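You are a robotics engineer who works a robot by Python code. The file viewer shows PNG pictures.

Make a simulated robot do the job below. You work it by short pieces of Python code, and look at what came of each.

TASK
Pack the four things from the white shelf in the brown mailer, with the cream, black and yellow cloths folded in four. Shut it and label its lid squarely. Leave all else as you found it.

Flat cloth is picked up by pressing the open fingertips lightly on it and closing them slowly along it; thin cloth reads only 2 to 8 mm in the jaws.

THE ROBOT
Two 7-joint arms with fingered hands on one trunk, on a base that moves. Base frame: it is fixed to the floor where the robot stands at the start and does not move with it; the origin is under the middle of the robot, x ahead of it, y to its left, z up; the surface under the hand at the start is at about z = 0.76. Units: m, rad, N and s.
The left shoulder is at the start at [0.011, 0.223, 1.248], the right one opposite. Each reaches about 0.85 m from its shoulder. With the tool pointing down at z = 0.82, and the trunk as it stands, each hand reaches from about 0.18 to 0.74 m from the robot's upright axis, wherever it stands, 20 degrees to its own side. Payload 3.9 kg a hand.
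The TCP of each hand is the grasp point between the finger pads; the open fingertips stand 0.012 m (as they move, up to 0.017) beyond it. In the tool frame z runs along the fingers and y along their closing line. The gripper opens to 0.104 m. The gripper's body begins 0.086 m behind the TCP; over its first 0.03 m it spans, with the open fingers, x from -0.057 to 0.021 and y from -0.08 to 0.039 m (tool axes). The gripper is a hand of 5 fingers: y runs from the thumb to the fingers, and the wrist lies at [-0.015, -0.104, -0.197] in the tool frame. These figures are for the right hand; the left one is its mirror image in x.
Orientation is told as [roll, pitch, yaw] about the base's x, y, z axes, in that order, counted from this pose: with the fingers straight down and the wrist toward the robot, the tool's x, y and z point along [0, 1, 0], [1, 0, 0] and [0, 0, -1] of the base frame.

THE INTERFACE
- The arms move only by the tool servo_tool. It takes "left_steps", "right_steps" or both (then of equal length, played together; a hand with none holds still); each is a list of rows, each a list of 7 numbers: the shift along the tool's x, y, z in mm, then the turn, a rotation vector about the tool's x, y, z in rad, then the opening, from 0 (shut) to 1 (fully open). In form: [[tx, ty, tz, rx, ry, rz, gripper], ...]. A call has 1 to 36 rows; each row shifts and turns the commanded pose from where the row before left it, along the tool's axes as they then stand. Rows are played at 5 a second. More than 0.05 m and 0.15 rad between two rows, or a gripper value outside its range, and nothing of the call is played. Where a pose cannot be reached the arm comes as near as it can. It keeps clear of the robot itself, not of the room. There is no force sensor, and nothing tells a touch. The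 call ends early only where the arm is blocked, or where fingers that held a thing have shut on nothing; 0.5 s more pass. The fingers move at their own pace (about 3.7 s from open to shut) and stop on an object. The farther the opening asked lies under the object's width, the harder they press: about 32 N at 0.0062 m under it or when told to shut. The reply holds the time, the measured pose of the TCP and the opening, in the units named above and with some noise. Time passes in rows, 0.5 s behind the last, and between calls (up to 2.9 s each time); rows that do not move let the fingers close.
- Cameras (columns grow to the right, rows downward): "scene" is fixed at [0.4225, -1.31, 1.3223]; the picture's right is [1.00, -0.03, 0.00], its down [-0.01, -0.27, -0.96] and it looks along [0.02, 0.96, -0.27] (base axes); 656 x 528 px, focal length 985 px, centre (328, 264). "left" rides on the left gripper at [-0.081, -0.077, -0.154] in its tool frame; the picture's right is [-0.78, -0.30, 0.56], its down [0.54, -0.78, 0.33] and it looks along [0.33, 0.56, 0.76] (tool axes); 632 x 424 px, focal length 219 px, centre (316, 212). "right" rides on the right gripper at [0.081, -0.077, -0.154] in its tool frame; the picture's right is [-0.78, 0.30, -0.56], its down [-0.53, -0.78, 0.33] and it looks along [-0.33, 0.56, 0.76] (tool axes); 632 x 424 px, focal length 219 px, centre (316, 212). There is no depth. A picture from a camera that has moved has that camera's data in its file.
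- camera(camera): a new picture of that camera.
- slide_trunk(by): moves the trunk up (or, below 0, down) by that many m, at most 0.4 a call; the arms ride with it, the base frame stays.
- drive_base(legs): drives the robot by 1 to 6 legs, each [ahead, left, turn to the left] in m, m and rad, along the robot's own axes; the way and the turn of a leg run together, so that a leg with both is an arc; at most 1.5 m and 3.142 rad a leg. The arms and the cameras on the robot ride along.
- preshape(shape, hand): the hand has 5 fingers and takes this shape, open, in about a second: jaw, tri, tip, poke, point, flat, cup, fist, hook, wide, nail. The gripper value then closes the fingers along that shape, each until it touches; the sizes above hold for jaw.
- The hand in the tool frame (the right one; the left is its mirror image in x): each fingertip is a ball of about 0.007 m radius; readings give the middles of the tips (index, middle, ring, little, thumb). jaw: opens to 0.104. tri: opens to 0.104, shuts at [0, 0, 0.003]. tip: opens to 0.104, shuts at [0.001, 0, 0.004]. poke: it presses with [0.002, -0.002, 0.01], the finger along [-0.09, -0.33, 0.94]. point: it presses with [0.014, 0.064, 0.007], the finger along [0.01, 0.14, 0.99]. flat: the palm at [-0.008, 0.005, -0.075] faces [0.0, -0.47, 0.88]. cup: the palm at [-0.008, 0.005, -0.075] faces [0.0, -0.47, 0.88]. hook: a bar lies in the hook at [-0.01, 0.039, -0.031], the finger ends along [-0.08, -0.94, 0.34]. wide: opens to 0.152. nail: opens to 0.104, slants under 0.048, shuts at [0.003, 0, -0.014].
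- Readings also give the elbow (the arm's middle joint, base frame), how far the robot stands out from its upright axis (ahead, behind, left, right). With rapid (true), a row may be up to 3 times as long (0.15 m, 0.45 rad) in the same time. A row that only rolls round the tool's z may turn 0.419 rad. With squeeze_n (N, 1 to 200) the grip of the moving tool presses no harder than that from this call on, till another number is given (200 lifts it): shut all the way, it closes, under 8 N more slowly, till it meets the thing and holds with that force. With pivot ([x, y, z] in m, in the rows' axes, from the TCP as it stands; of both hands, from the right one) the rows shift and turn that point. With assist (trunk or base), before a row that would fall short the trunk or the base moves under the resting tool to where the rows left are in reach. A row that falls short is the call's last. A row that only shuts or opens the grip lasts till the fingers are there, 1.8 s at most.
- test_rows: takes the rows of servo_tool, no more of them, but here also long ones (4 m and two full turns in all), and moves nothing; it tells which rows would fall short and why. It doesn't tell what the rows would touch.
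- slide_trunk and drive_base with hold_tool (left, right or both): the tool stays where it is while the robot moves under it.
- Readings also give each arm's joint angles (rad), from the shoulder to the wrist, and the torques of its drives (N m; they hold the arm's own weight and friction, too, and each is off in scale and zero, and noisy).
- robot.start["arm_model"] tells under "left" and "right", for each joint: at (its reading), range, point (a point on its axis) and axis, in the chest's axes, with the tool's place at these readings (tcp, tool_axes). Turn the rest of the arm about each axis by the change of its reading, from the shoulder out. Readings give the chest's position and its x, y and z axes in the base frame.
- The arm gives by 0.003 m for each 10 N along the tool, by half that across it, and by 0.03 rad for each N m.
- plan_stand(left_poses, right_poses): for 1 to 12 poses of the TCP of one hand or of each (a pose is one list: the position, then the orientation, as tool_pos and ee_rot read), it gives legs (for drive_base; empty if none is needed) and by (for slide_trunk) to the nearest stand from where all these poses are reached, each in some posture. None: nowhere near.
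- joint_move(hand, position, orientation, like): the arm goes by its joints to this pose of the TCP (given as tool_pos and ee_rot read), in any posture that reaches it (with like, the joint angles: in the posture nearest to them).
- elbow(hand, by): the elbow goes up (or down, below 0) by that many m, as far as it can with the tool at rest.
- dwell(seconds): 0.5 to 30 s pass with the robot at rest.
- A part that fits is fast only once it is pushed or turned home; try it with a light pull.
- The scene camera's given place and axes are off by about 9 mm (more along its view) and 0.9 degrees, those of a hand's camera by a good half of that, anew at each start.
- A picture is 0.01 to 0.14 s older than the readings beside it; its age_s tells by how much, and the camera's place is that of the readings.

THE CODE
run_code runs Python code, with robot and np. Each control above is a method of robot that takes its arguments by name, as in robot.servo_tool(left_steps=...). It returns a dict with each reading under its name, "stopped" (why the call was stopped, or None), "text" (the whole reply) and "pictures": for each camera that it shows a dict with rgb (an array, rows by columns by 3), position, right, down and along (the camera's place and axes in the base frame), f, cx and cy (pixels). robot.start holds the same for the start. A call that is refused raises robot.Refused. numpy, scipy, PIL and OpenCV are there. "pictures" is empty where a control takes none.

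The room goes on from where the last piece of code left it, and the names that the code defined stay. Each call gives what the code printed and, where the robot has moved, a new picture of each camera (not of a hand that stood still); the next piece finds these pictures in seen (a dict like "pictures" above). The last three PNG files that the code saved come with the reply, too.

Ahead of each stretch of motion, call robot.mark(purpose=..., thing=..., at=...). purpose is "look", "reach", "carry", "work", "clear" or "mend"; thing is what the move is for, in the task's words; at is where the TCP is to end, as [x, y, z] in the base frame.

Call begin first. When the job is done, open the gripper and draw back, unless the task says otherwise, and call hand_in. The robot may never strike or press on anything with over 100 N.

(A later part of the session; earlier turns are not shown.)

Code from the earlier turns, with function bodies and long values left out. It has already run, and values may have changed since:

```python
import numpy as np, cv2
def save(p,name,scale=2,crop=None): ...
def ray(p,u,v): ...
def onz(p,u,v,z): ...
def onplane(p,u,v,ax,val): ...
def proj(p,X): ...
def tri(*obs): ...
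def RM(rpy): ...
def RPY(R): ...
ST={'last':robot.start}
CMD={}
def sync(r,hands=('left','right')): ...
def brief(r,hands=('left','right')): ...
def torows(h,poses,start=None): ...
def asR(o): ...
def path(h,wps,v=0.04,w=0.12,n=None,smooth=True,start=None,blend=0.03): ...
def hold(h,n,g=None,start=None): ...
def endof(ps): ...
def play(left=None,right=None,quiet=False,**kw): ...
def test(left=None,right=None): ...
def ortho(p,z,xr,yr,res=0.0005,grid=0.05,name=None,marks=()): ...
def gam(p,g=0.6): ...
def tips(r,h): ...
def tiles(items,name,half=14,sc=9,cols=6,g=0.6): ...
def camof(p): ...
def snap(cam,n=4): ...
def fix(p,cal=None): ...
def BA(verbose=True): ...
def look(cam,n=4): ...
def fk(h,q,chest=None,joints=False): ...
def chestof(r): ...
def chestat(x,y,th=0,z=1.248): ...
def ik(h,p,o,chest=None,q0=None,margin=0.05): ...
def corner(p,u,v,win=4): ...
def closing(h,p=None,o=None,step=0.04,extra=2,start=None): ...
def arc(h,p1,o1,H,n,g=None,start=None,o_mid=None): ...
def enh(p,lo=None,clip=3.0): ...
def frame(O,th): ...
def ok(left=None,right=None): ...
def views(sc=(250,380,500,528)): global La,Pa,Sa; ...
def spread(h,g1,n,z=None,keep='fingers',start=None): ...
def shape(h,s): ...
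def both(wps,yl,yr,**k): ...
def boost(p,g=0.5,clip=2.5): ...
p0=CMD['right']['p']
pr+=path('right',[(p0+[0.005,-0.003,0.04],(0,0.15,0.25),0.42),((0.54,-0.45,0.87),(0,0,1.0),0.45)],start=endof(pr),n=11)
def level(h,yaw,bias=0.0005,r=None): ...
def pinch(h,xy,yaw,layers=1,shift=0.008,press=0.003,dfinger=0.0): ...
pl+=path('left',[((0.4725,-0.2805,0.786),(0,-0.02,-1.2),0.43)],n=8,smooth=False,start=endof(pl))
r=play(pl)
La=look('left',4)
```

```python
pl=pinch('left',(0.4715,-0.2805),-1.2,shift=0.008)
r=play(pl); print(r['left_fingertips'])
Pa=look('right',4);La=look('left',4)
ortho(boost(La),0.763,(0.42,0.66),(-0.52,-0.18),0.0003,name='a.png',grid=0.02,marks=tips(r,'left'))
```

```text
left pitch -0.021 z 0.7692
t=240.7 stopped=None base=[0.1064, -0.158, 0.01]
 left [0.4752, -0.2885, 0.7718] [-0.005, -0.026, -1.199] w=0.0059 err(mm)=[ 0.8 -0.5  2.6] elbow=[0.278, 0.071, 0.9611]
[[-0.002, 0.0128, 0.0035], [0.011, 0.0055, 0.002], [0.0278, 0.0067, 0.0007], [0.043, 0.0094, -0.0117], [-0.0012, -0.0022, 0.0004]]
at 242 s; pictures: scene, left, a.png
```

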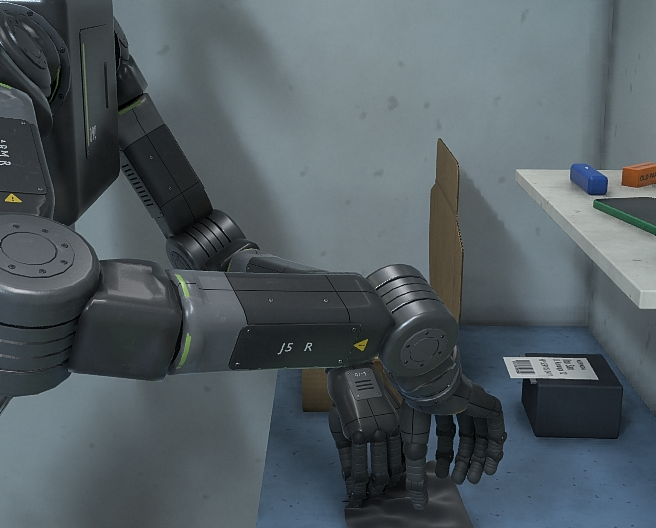

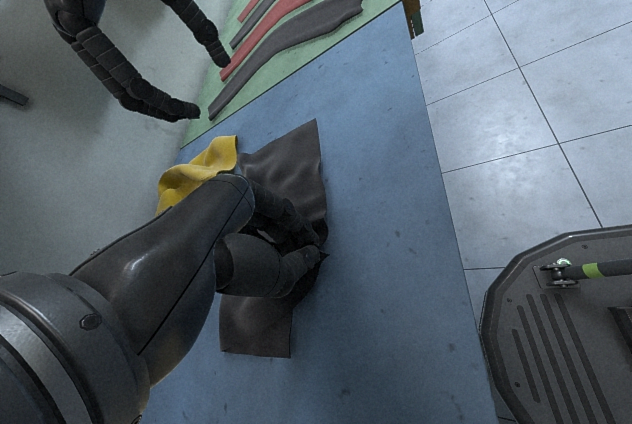

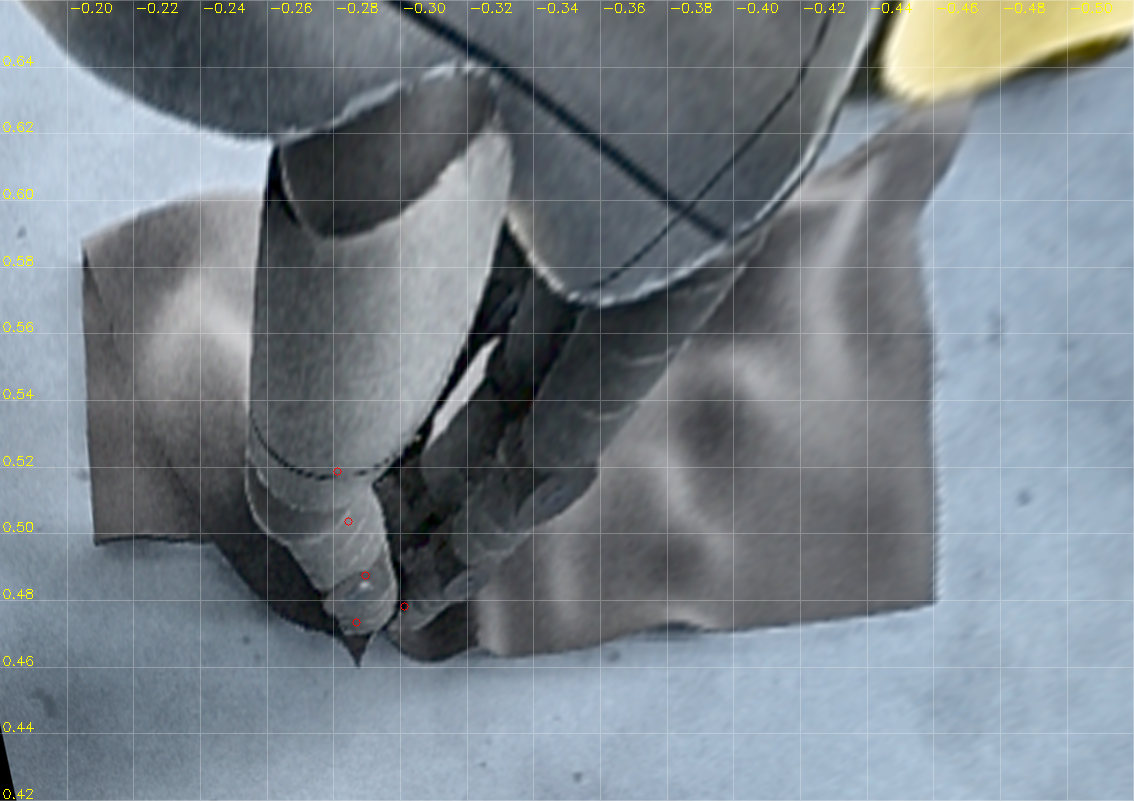

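```python
robot.mark(purpose='mend',thing='black cloth',at=[0.61,-0.275,0.862])
pl=path('left',[((0.487,-0.285,0.81),(0,0,-1.2)),((0.535,-0.278,0.862),),((0.58,-0.275,0.878),),((0.612,-0.275,0.864),)],v=0.014,n=15,blend=0.012)
if ok(pl):
    r=play(pl)
    Pa=look('right',6);La=look('left',6);Sa=look('scene')
    ortho(boost(Pa),0.763,(0.42,0.68),(-0.52,-0.16),0.0003,name='a.png',grid=0.02)
    ortho(boost(La),0.763,(0.42,0.68),(-0.52,-0.16),0.0003,name='b.png',grid=0.02)
    save(boost(Pa),'c.png',4,(130,40,380,320))
```

```text
t=245.1 stopped=None base=[0.1064, -0.158, 0.01]
 left [0.6138, -0.2745, 0.8633] [0.003, -0.002, -1.206] w=0.0021 err(mm)=[ 1.8  0.5 -0.7] elbow=[0.374, 0.044, 1.042]
at 245 s; pictures: scene, left, a.png, b.png, c.png
```

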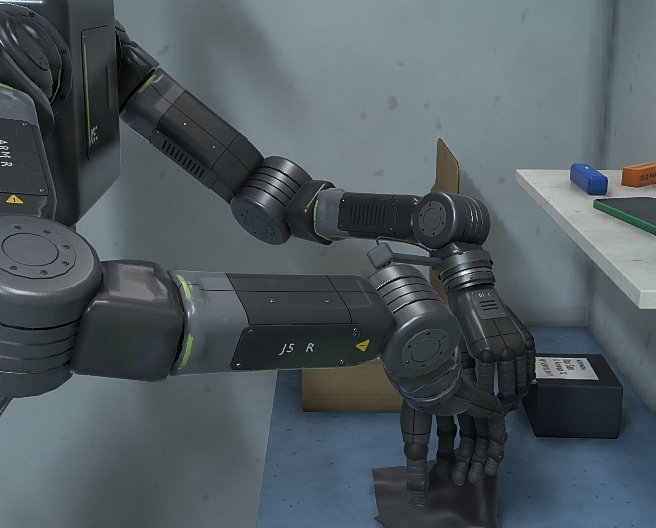

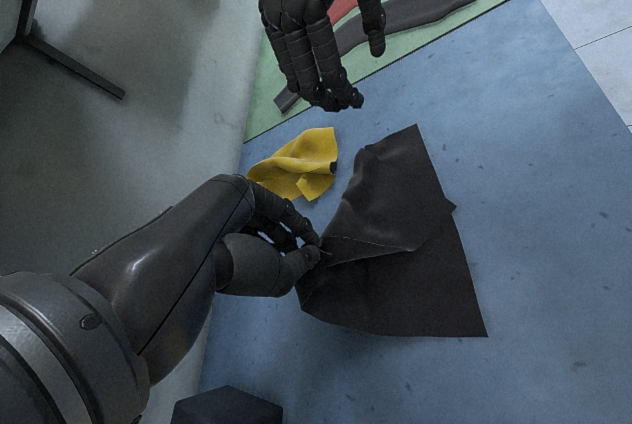

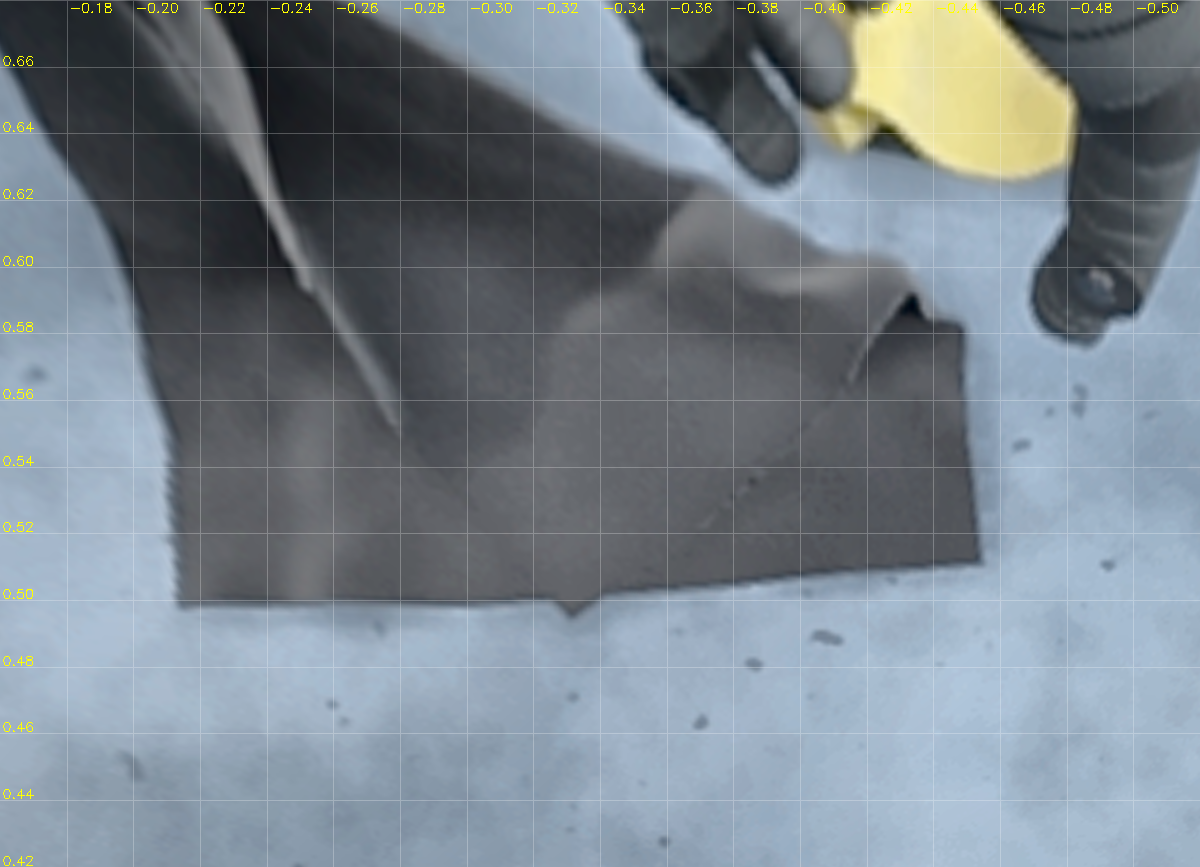

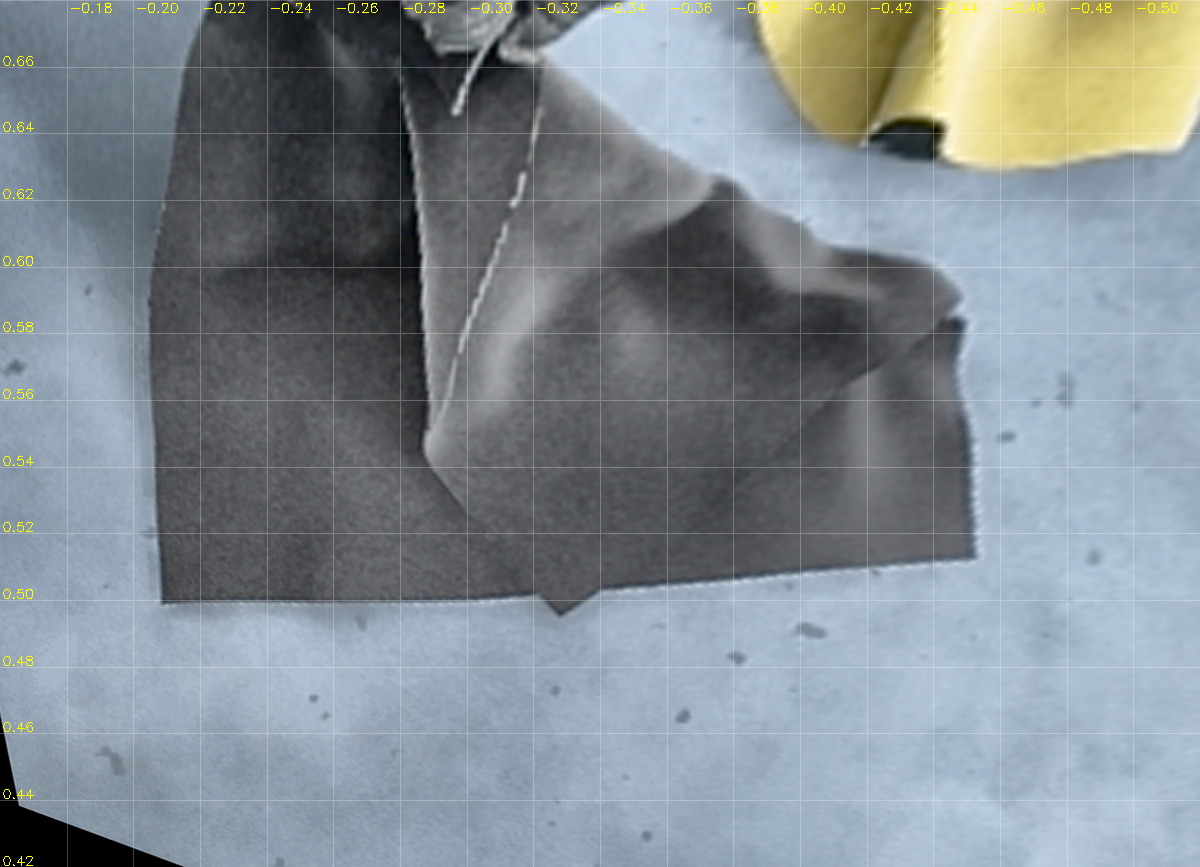

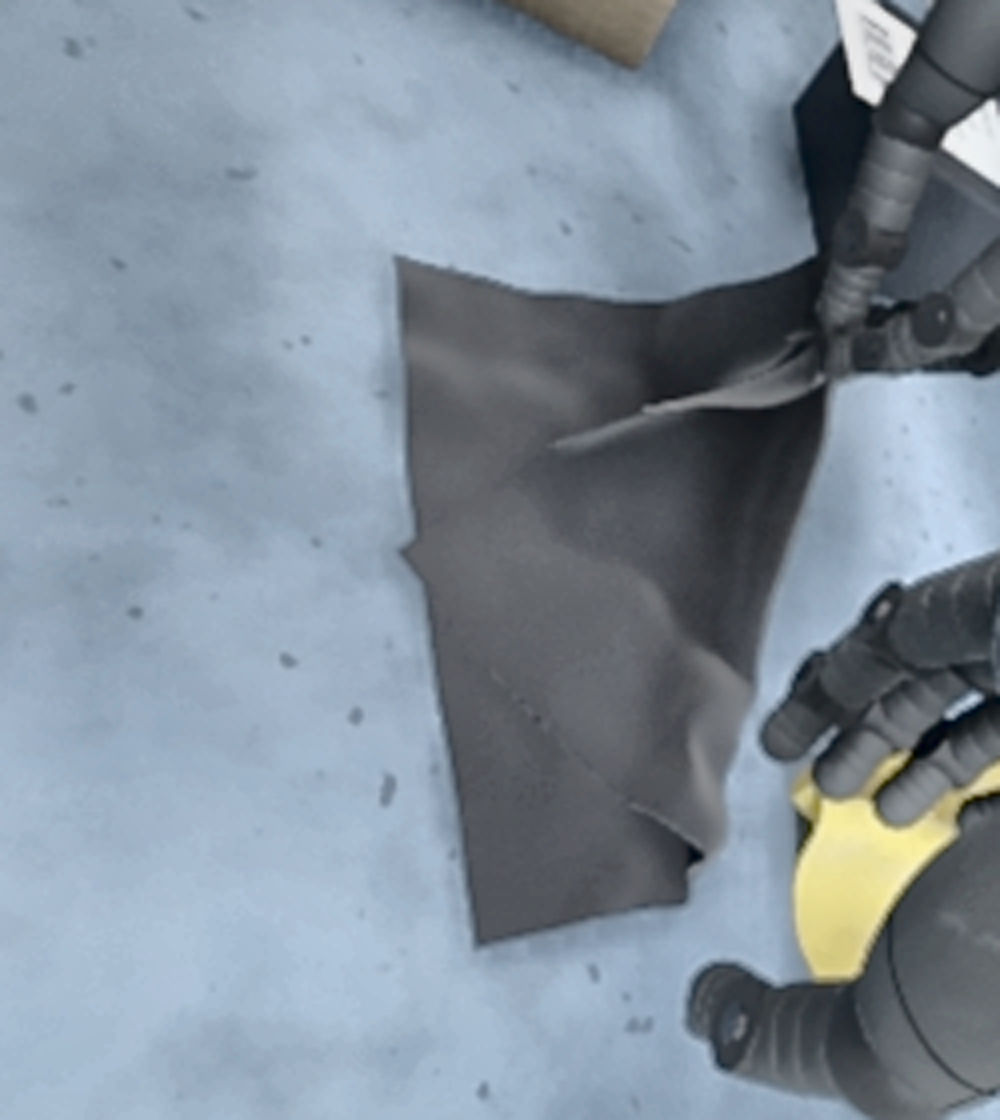

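```python
robot.mark(purpose='mend',thing='black cloth',at=[0.515,-0.24,0.84])
pl=path('left',[((0.64,-0.275,0.805),(0,-0.2,-1.2))],n=6)
pl+=path('left',[((0.64,-0.275,0.805),None,0.42)],n=8,smooth=False,start=endof(pl))
pl+=path('left',[((0.635,-0.272,0.86),None,0.42),((0.53,-0.235,0.86),(0,0,-1.4))],n=9,start=endof(pl))
if ok(pl):
    r=play(pl)
    Pa=look('right',6);La=look('left',6);Sa=look('scene')
    ortho(boost(Pa),0.763,(0.42,0.68),(-0.52,-0.16),0.0003,name='a.png',grid=0.02)
    ortho(boost(La),0.763,(0.42,0.68),(-0.52,-0.16),0.0003,name='b.png',grid=0.02)
```

```text
t=251.7 stopped=None base=[0.1064, -0.158, 0.01]
 left [0.5317, -0.234, 0.859] [-0.002, 0.004, -1.4] w=0.0426 err(mm)=[ 1.7  1.  -1. ] elbow=[0.354, 0.118, 1.025]
at 252 s; pictures: scene, left, a.png, b.png
```

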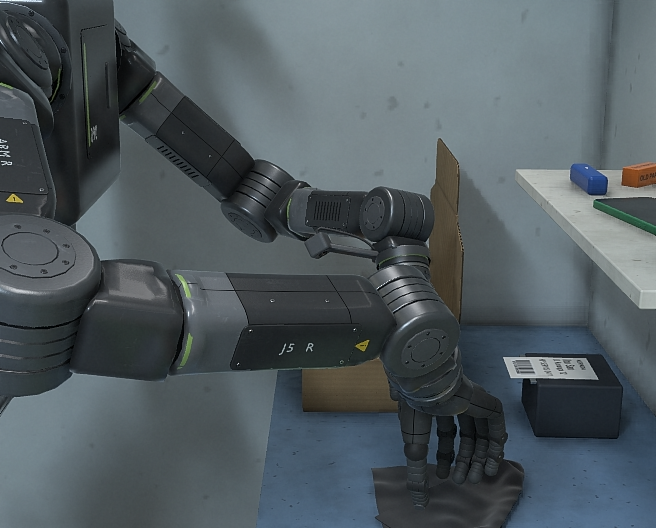

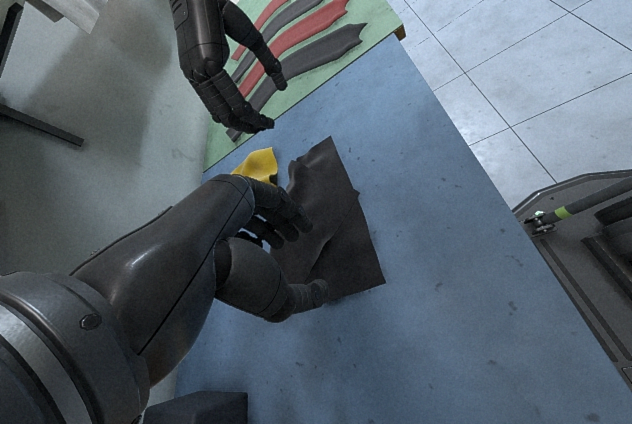

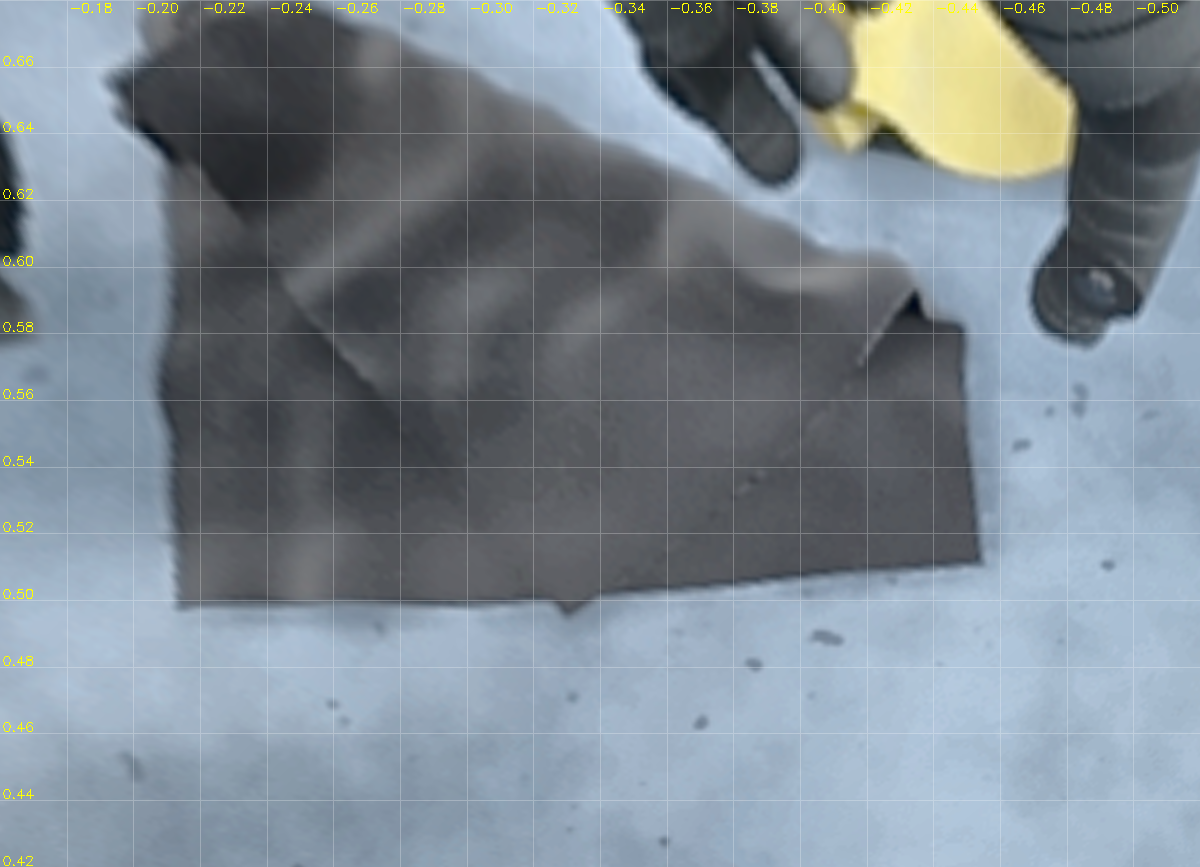

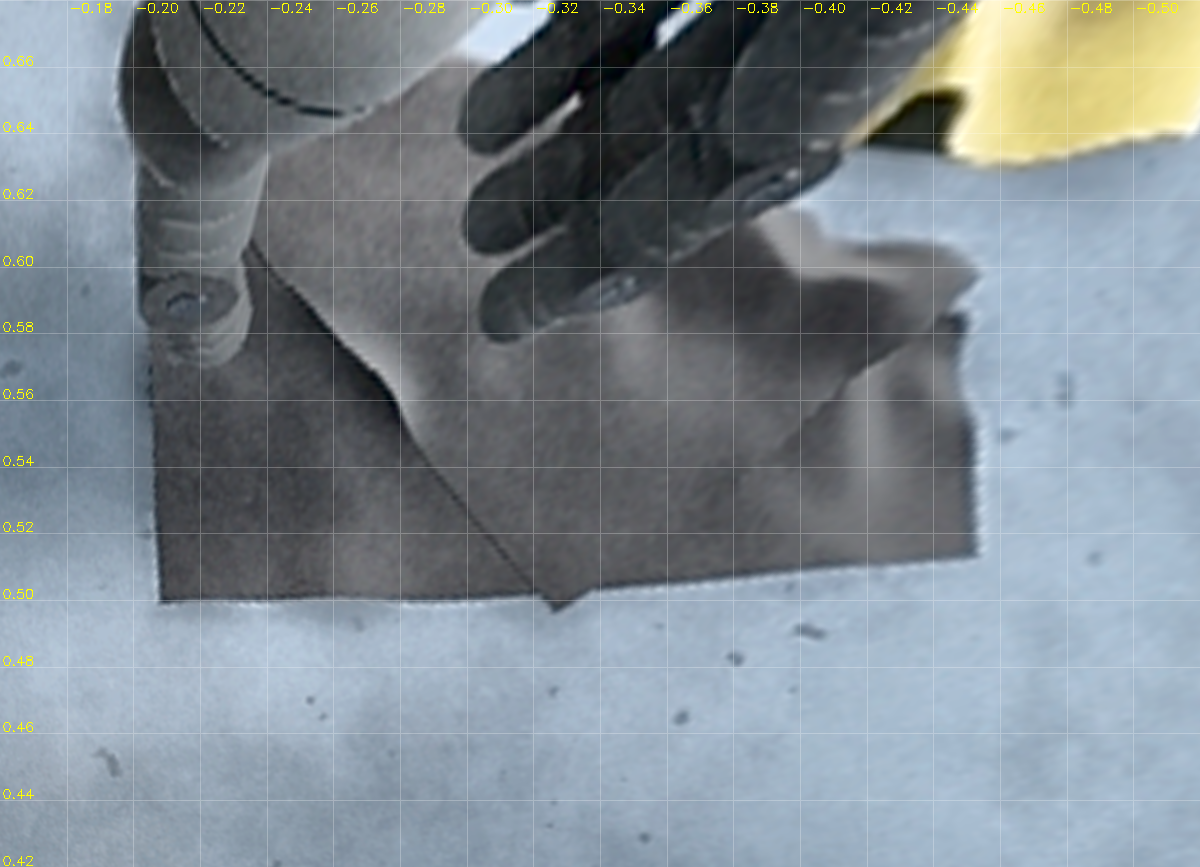

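```python
robot.mark(purpose='mend',thing='black cloth',at=[0.5135,-0.244,0.77])
pl=path('left',[((0.5125,-0.244,0.786),(0,-0.02,-1.55),0.39)],n=8); pr=path('right',[((0.522,-0.418,0.786),(0,-0.02,1.62),0.39)],n=8)
if ok(pl,pr):
    r=play(pl,pr); print(r['left_fingertips'],r['right_fingertips'])
    pl=pinch('left',(0.5125,-0.244),-1.55,shift=0.012); pr=pinch('right',(0.522,-0.418),1.62,shift=0.012)
    r=play(pl,pr); print(r['left_fingertips'],r['right_fingertips'])
    Pa=look('right',4);La=look('left',4)
    save(boost(Pa),'a.png',3,(200,80,480,400));save(boost(La),'b.png',3,(170,80,450,400))
```

```text
t=253.7 stopped=None base=[0.1064, -0.158, 0.01]
 left [0.5137, -0.244, 0.7856] [0.0, -0.021, -1.552] w=0.0407 err(mm)=[ 1.2 -0.  -0.4] elbow=[0.337, 0.102, 1.005]
 right [0.5245, -0.418, 0.7841] [0.0, -0.021, 1.621] w=0.0414 err(mm)=[ 2.5  0.  -1.9] elbow=[0.267, -0.612, 1.067]
[[-0.0063, 0.0277, 0.0048], [0.0098, 0.0269, 0.0044], [0.0282, 0.0278, 0.0012], [0.0414, 0.0307, -0.0118], [0.0002, -0.0278, 0.0027]] [[0.0056, 0.0269, 0.0036], [-0.0107, 0.0272, 0.0042], [-0.0272, 0.0278, 0.0008], [-0.0422, 0.0309, -0.0119], [0.0001, -0.0284, 0.003]]
left pitch -0.047 z 0.7693
right pitch -0.031 z 0.7692
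t=257.3 stopped=None base=[0.1064, -0.158, 0.01]
 left [0.5137, -0.2571, 0.7715] [-0.003, -0.056, -1.552] w=0.0027 err(mm)=[ 1.  -1.1  2.2] elbow=[0.333, 0.089, 1.0]
 right [0.5244, -0.4052, 0.7714] [-0.004, -0.033, 1.62] w=0.0023 err(mm)=[3.  0.8 2.2] elbow=[0.269, -0.604, 1.058]
[[-0.0045, 0.0088, 0.0034], [0.0121, 0.0068, 0.0029], [0.0276, 0.004, -0.0001], [0.042, 0.0064, -0.0113], [0.0003, 0.0068, -0.0036]] [[0.0073, 0.0069, 0.0032], [-0.0114, 0.0083, 0.0036], [-0.0273, 0.0042, -0.0001], [-0.0433, 0.0059, -0.0119], [-0.002, 0.0009, -0.0003]]
at 257 s; pictures: scene, right, left, a.png, b.png
```

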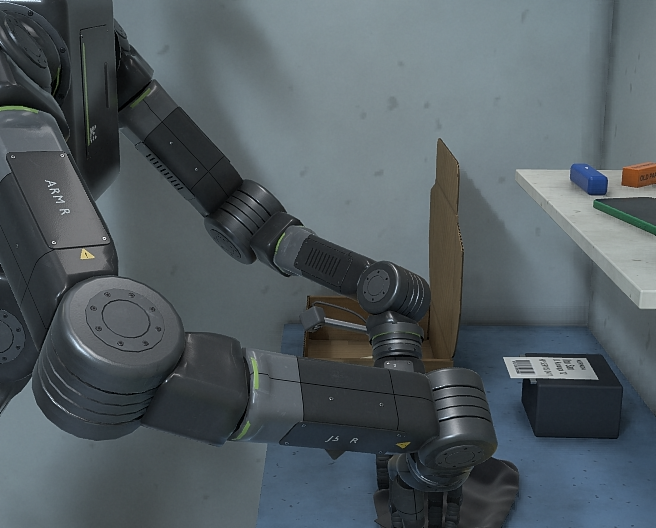

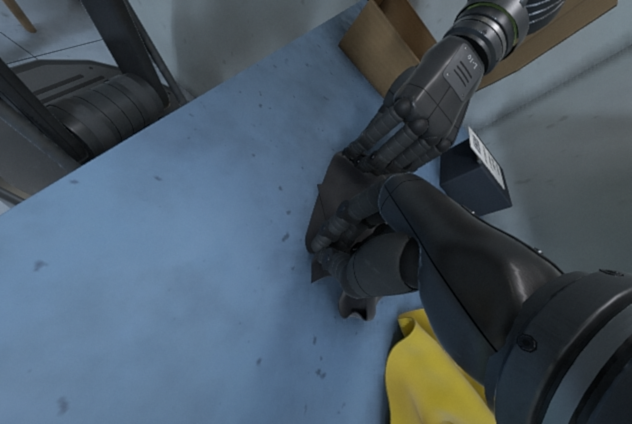

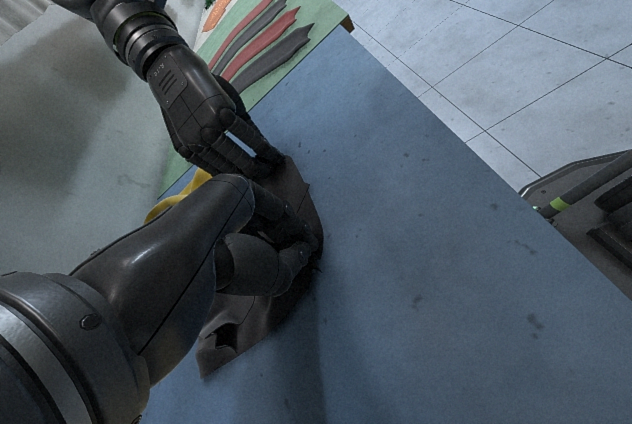

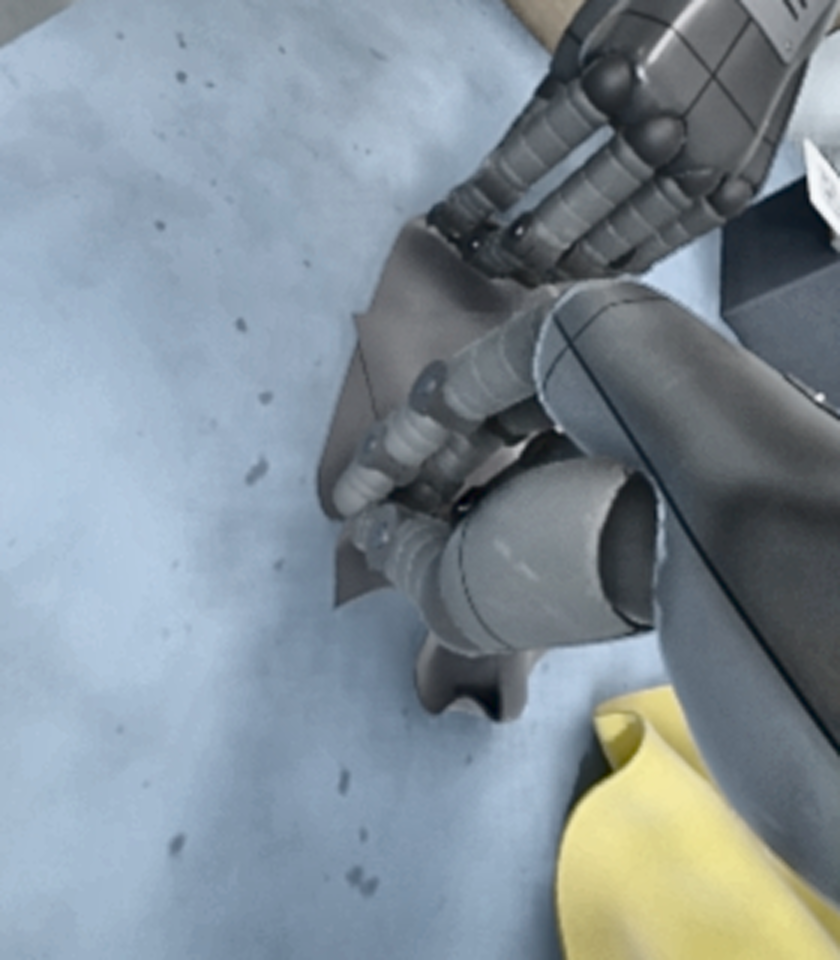

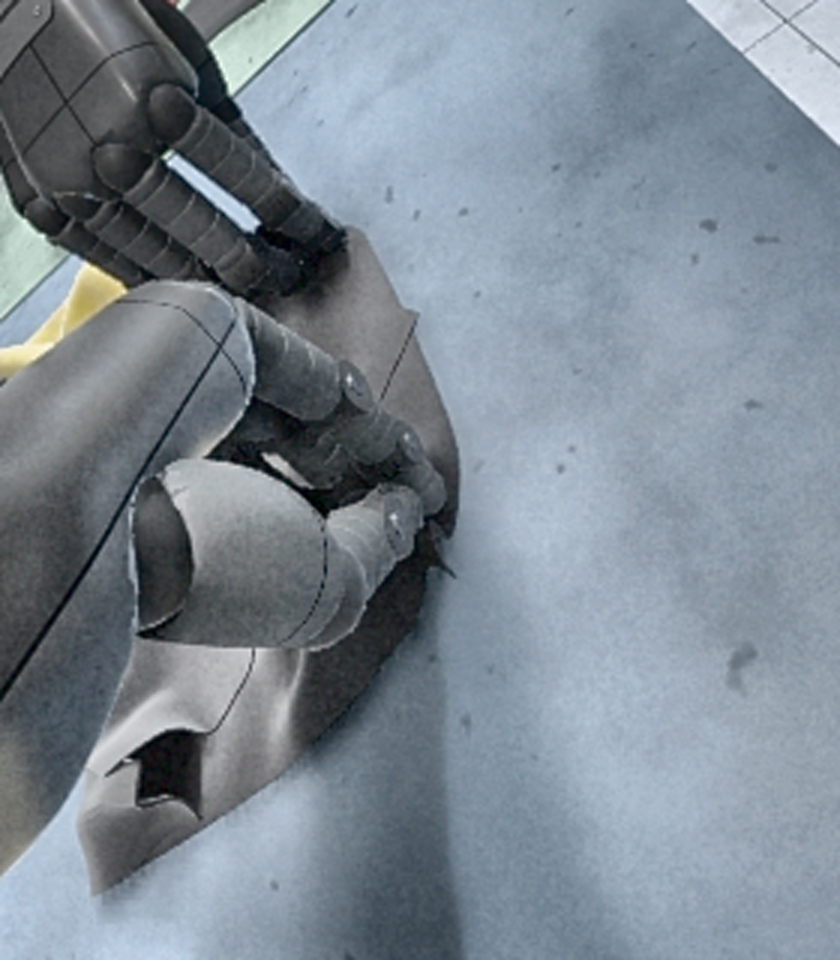

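```python
robot.mark(purpose='mend',thing='black cloth',at=[0.41,-0.195,1.025])
pl=path('left',[((0.52,-0.258,0.82),(0,0,-1.55)),((0.51,-0.235,0.92),),((0.41,-0.195,1.025),(0,0,-1.5))],v=0.02,n=19)
pr=path('right',[((0.525,-0.402,0.82),(0,0,1.58)),((0.51,-0.379,0.92),),((0.41,-0.339,1.025),(0,0,1.5))],v=0.02,n=19)
if ok(pl,pr):
    r=play(pl,pr)
    Pa=look('right',6);La=look('left',6);Sa=look('scene')
    save(boost(Pa),'a.png',3,(130,60,480,400));save(boost(La),'b.png',3,(180,60,530,400));save(boost(Sa),'c.png',4,(220,240,450,528))
```

```text
t=262.5 stopped=None base=[0.1064, -0.158, 0.01]
 left [0.4112, -0.195, 1.0244] [0.002, -0.002, -1.503] w=0.0021 err(mm)=[ 1.2  0.  -0.6] elbow=[0.373, 0.169, 1.067]
 right [0.4114, -0.3391, 1.0244] [0.002, 0.002, 1.501] w=0.0006 err(mm)=[ 1.4 -0.1 -0.6] elbow=[0.236, -0.676, 1.162]
at 263 s; pictures: scene, right, left, a.png, b.png, c.png
```

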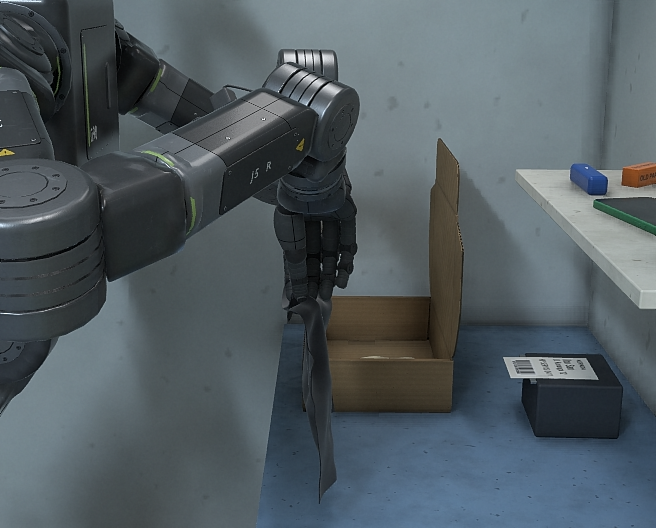

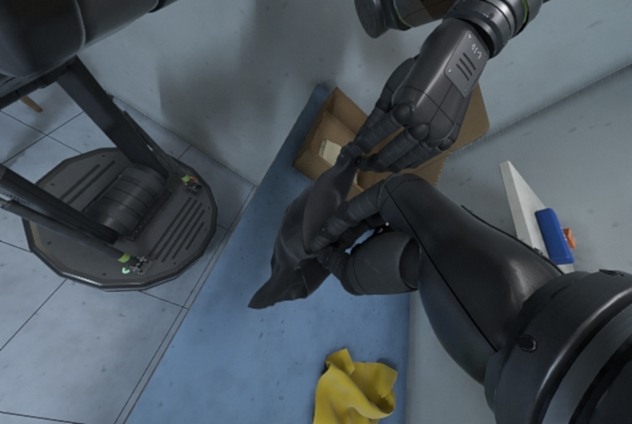

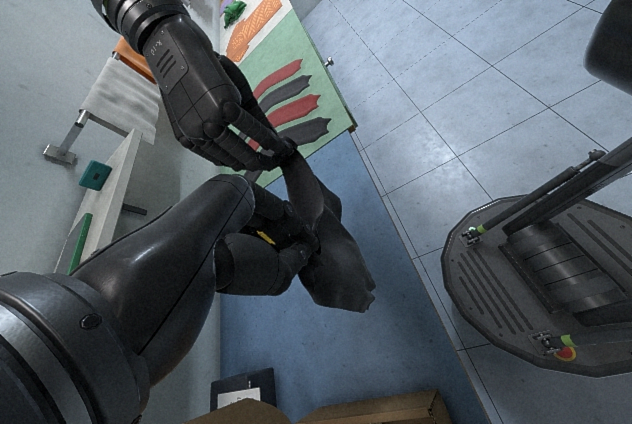

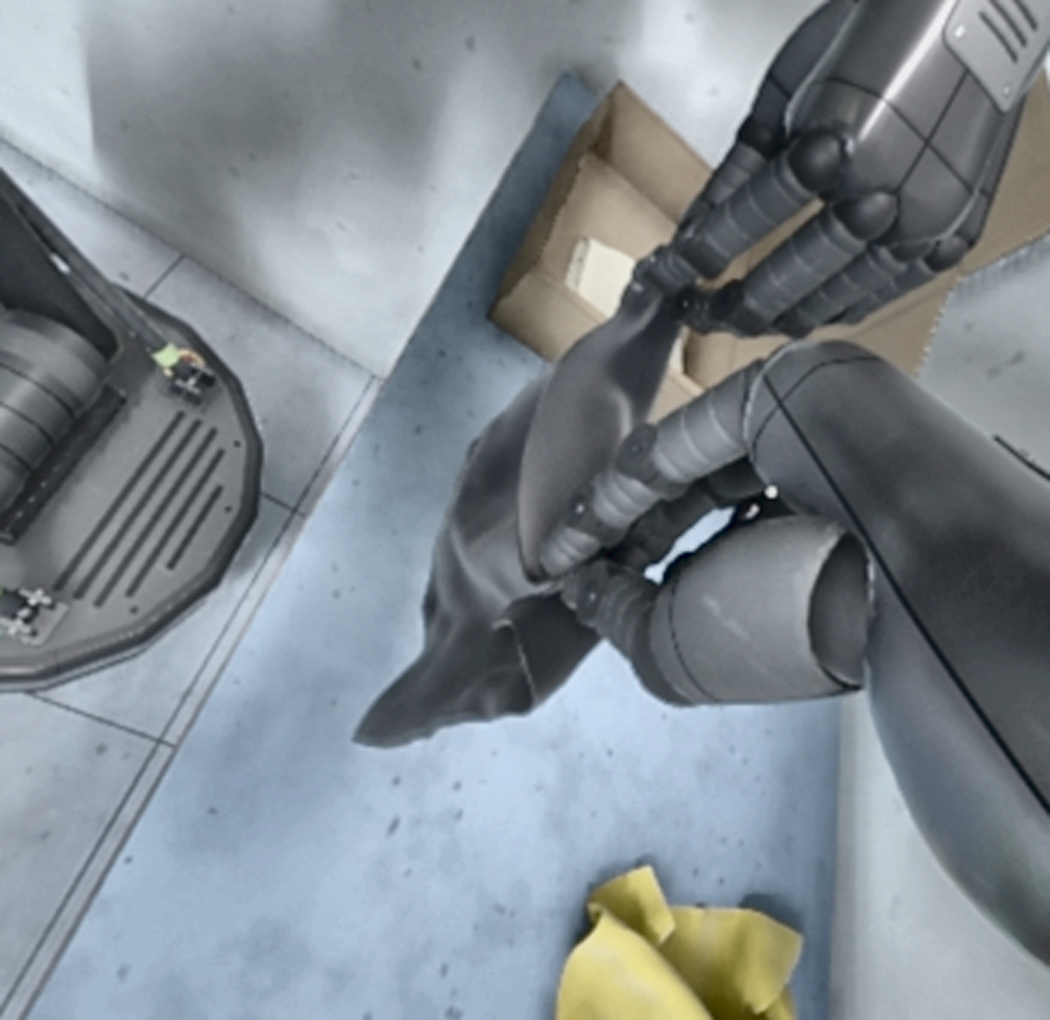

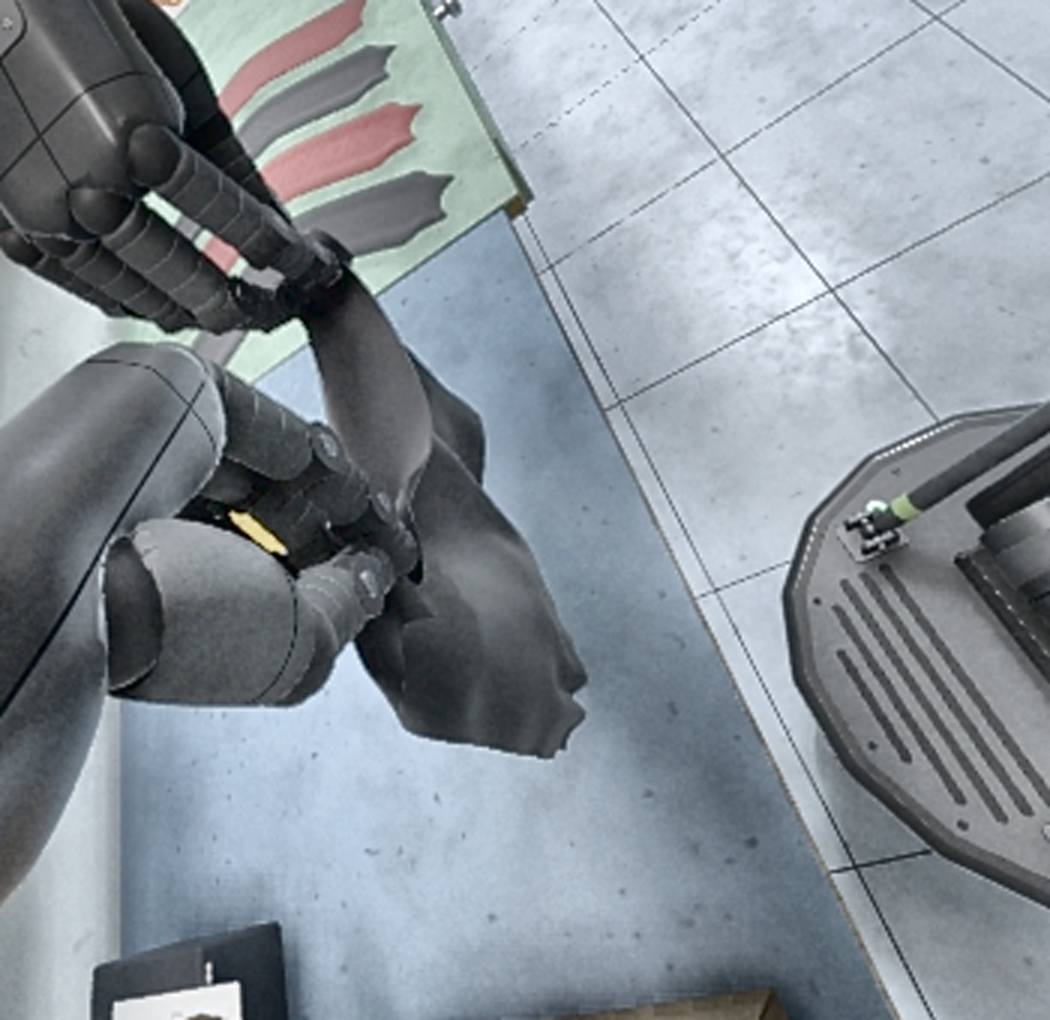

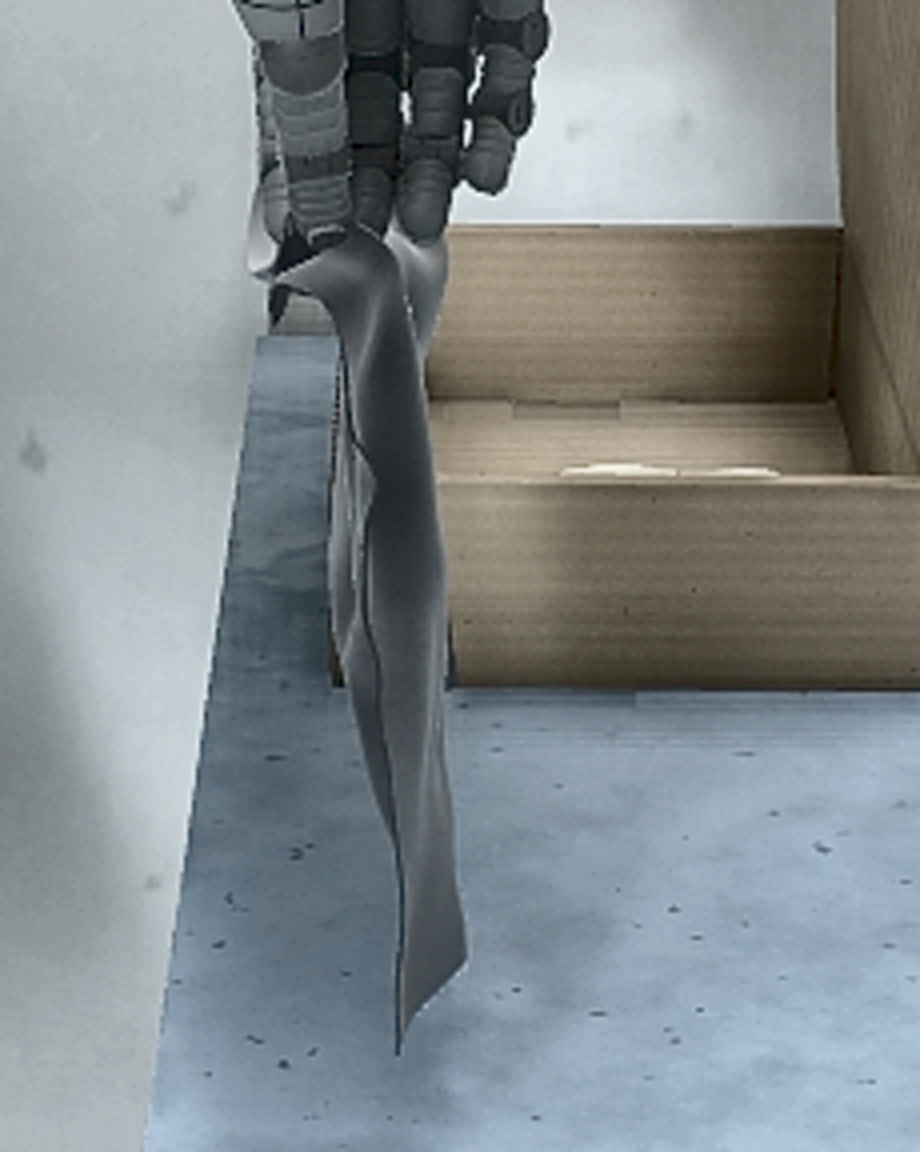

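```python
robot.mark(purpose='work',thing='black cloth',at=[0.54,-0.195,0.878])
pl,pr=both([(0.385,1.012),(0.405,0.992),(0.54,0.878)],-0.195,-0.339,v=0.014,n=17,blend=0.01)
if ok(pl,pr):
    r=play(pl,pr)
    Pa=look('right',6);La=look('left',6);Sa=look('scene')
    ortho(boost(Pa),0.762,(0.36,0.62),(-0.44,-0.10),0.0003,name='a.png',grid=0.02)
    ortho(boost(La),0.762,(0.36,0.62),(-0.44,-0.10),0.0003,name='b.png',grid=0.02)
```

```text
t=267.2 stopped=None base=[0.1064, -0.158, 0.01]
 left [0.542, -0.1953, 0.8778] [0.002, -0.002, -1.503] w=0.0021 err(mm)=[ 2.  -0.3 -0.2] elbow=[0.36, 0.147, 1.04]
 right [0.5414, -0.3386, 0.878] [-0.003, 0.002, 1.503] w=0.0006 err(mm)=[1.4 0.4 0. ] elbow=[0.295, -0.61, 1.088]
at 268 s; pictures: scene, right, left, a.png, b.png
```

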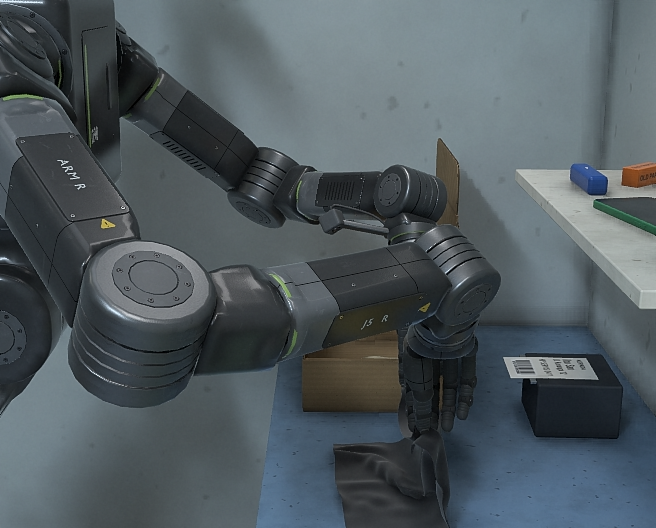

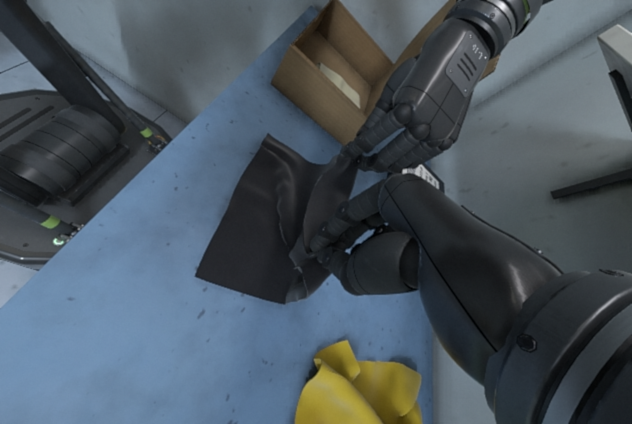

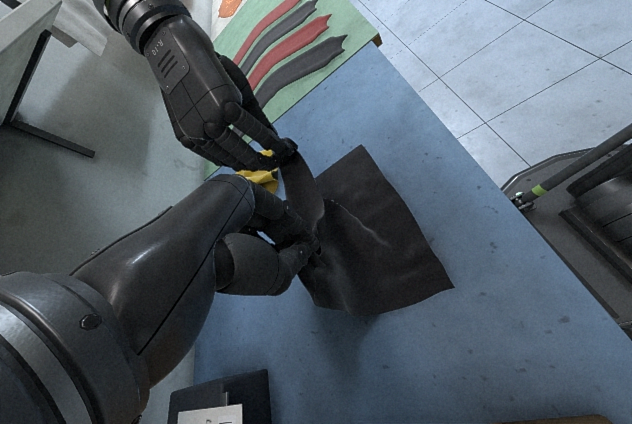

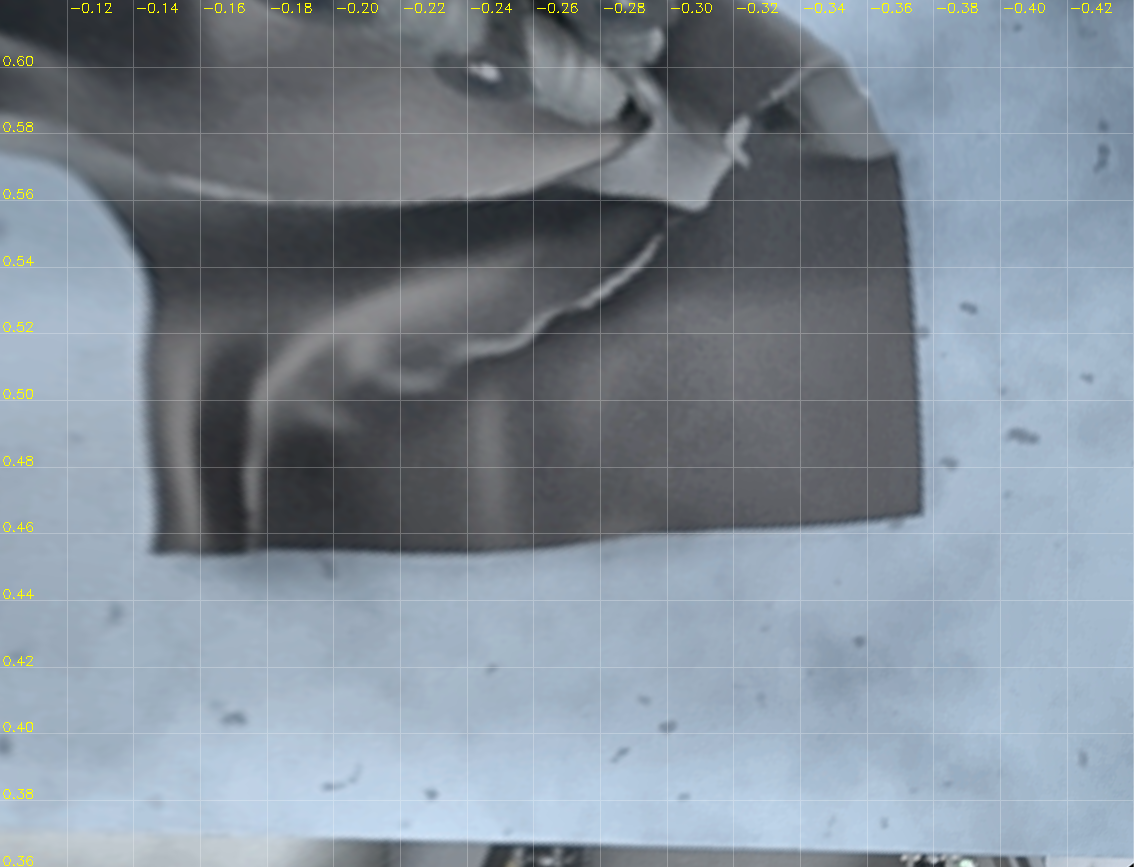

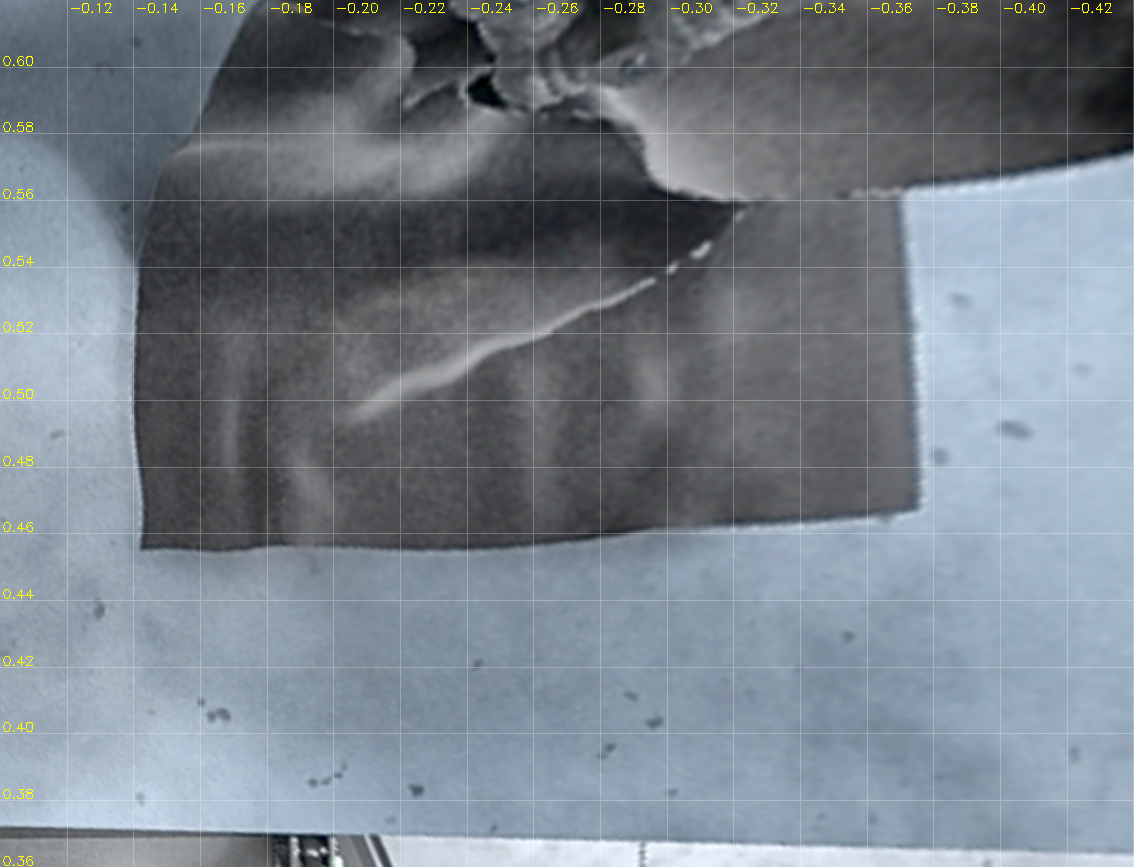

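```python
robot.mark(purpose='work',thing='black cloth',at=[0.461,-0.19,0.78])
pl=path('left',[((0.558,-0.195,0.868),),((0.50,-0.192,0.838),),((0.471,-0.19,0.803),),((0.461,-0.19,0.781),)],v=0.012,n=16,blend=0.012)
pr=path('right',[((0.565,-0.338,0.868),(0,0,1.55)),((0.508,-0.334,0.838),),((0.478,-0.333,0.803),),((0.468,-0.332,0.781),(0,0,1.6))],v=0.012,n=16,blend=0.012)
if ok(pl,pr):
    r=play(pl,pr)
    Pa=look('right',8);La=look('left',8);Sa=look('scene')
    ortho(boost(Pa),0.764,(0.40,0.62),(-0.42,-0.10),0.0003,name='a.png',grid=0.02)
    ortho(boost(La),0.764,(0.40,0.62),(-0.42,-0.10),0.0003,name='b.png',grid=0.02)
    save(boost(Sa),'c.png',5,(290,400,480,528))
```

```text
t=272.3 stopped=None base=[0.1064, -0.158, 0.01]
 left [0.4625, -0.1892, 0.7806] [0.0, 0.0, -1.503] w=0.0021 err(mm)=[ 1.5  0.8 -0.4] elbow=[0.301, 0.168, 0.993]
 right [0.4695, -0.3324, 0.7806] [0.0, -0.002, 1.604] w=0.0006 err(mm)=[ 1.5 -0.4 -0.4] elbow=[0.253, -0.612, 1.055]
at 272 s; pictures: scene, right, left, a.png, b.png, c.png
```

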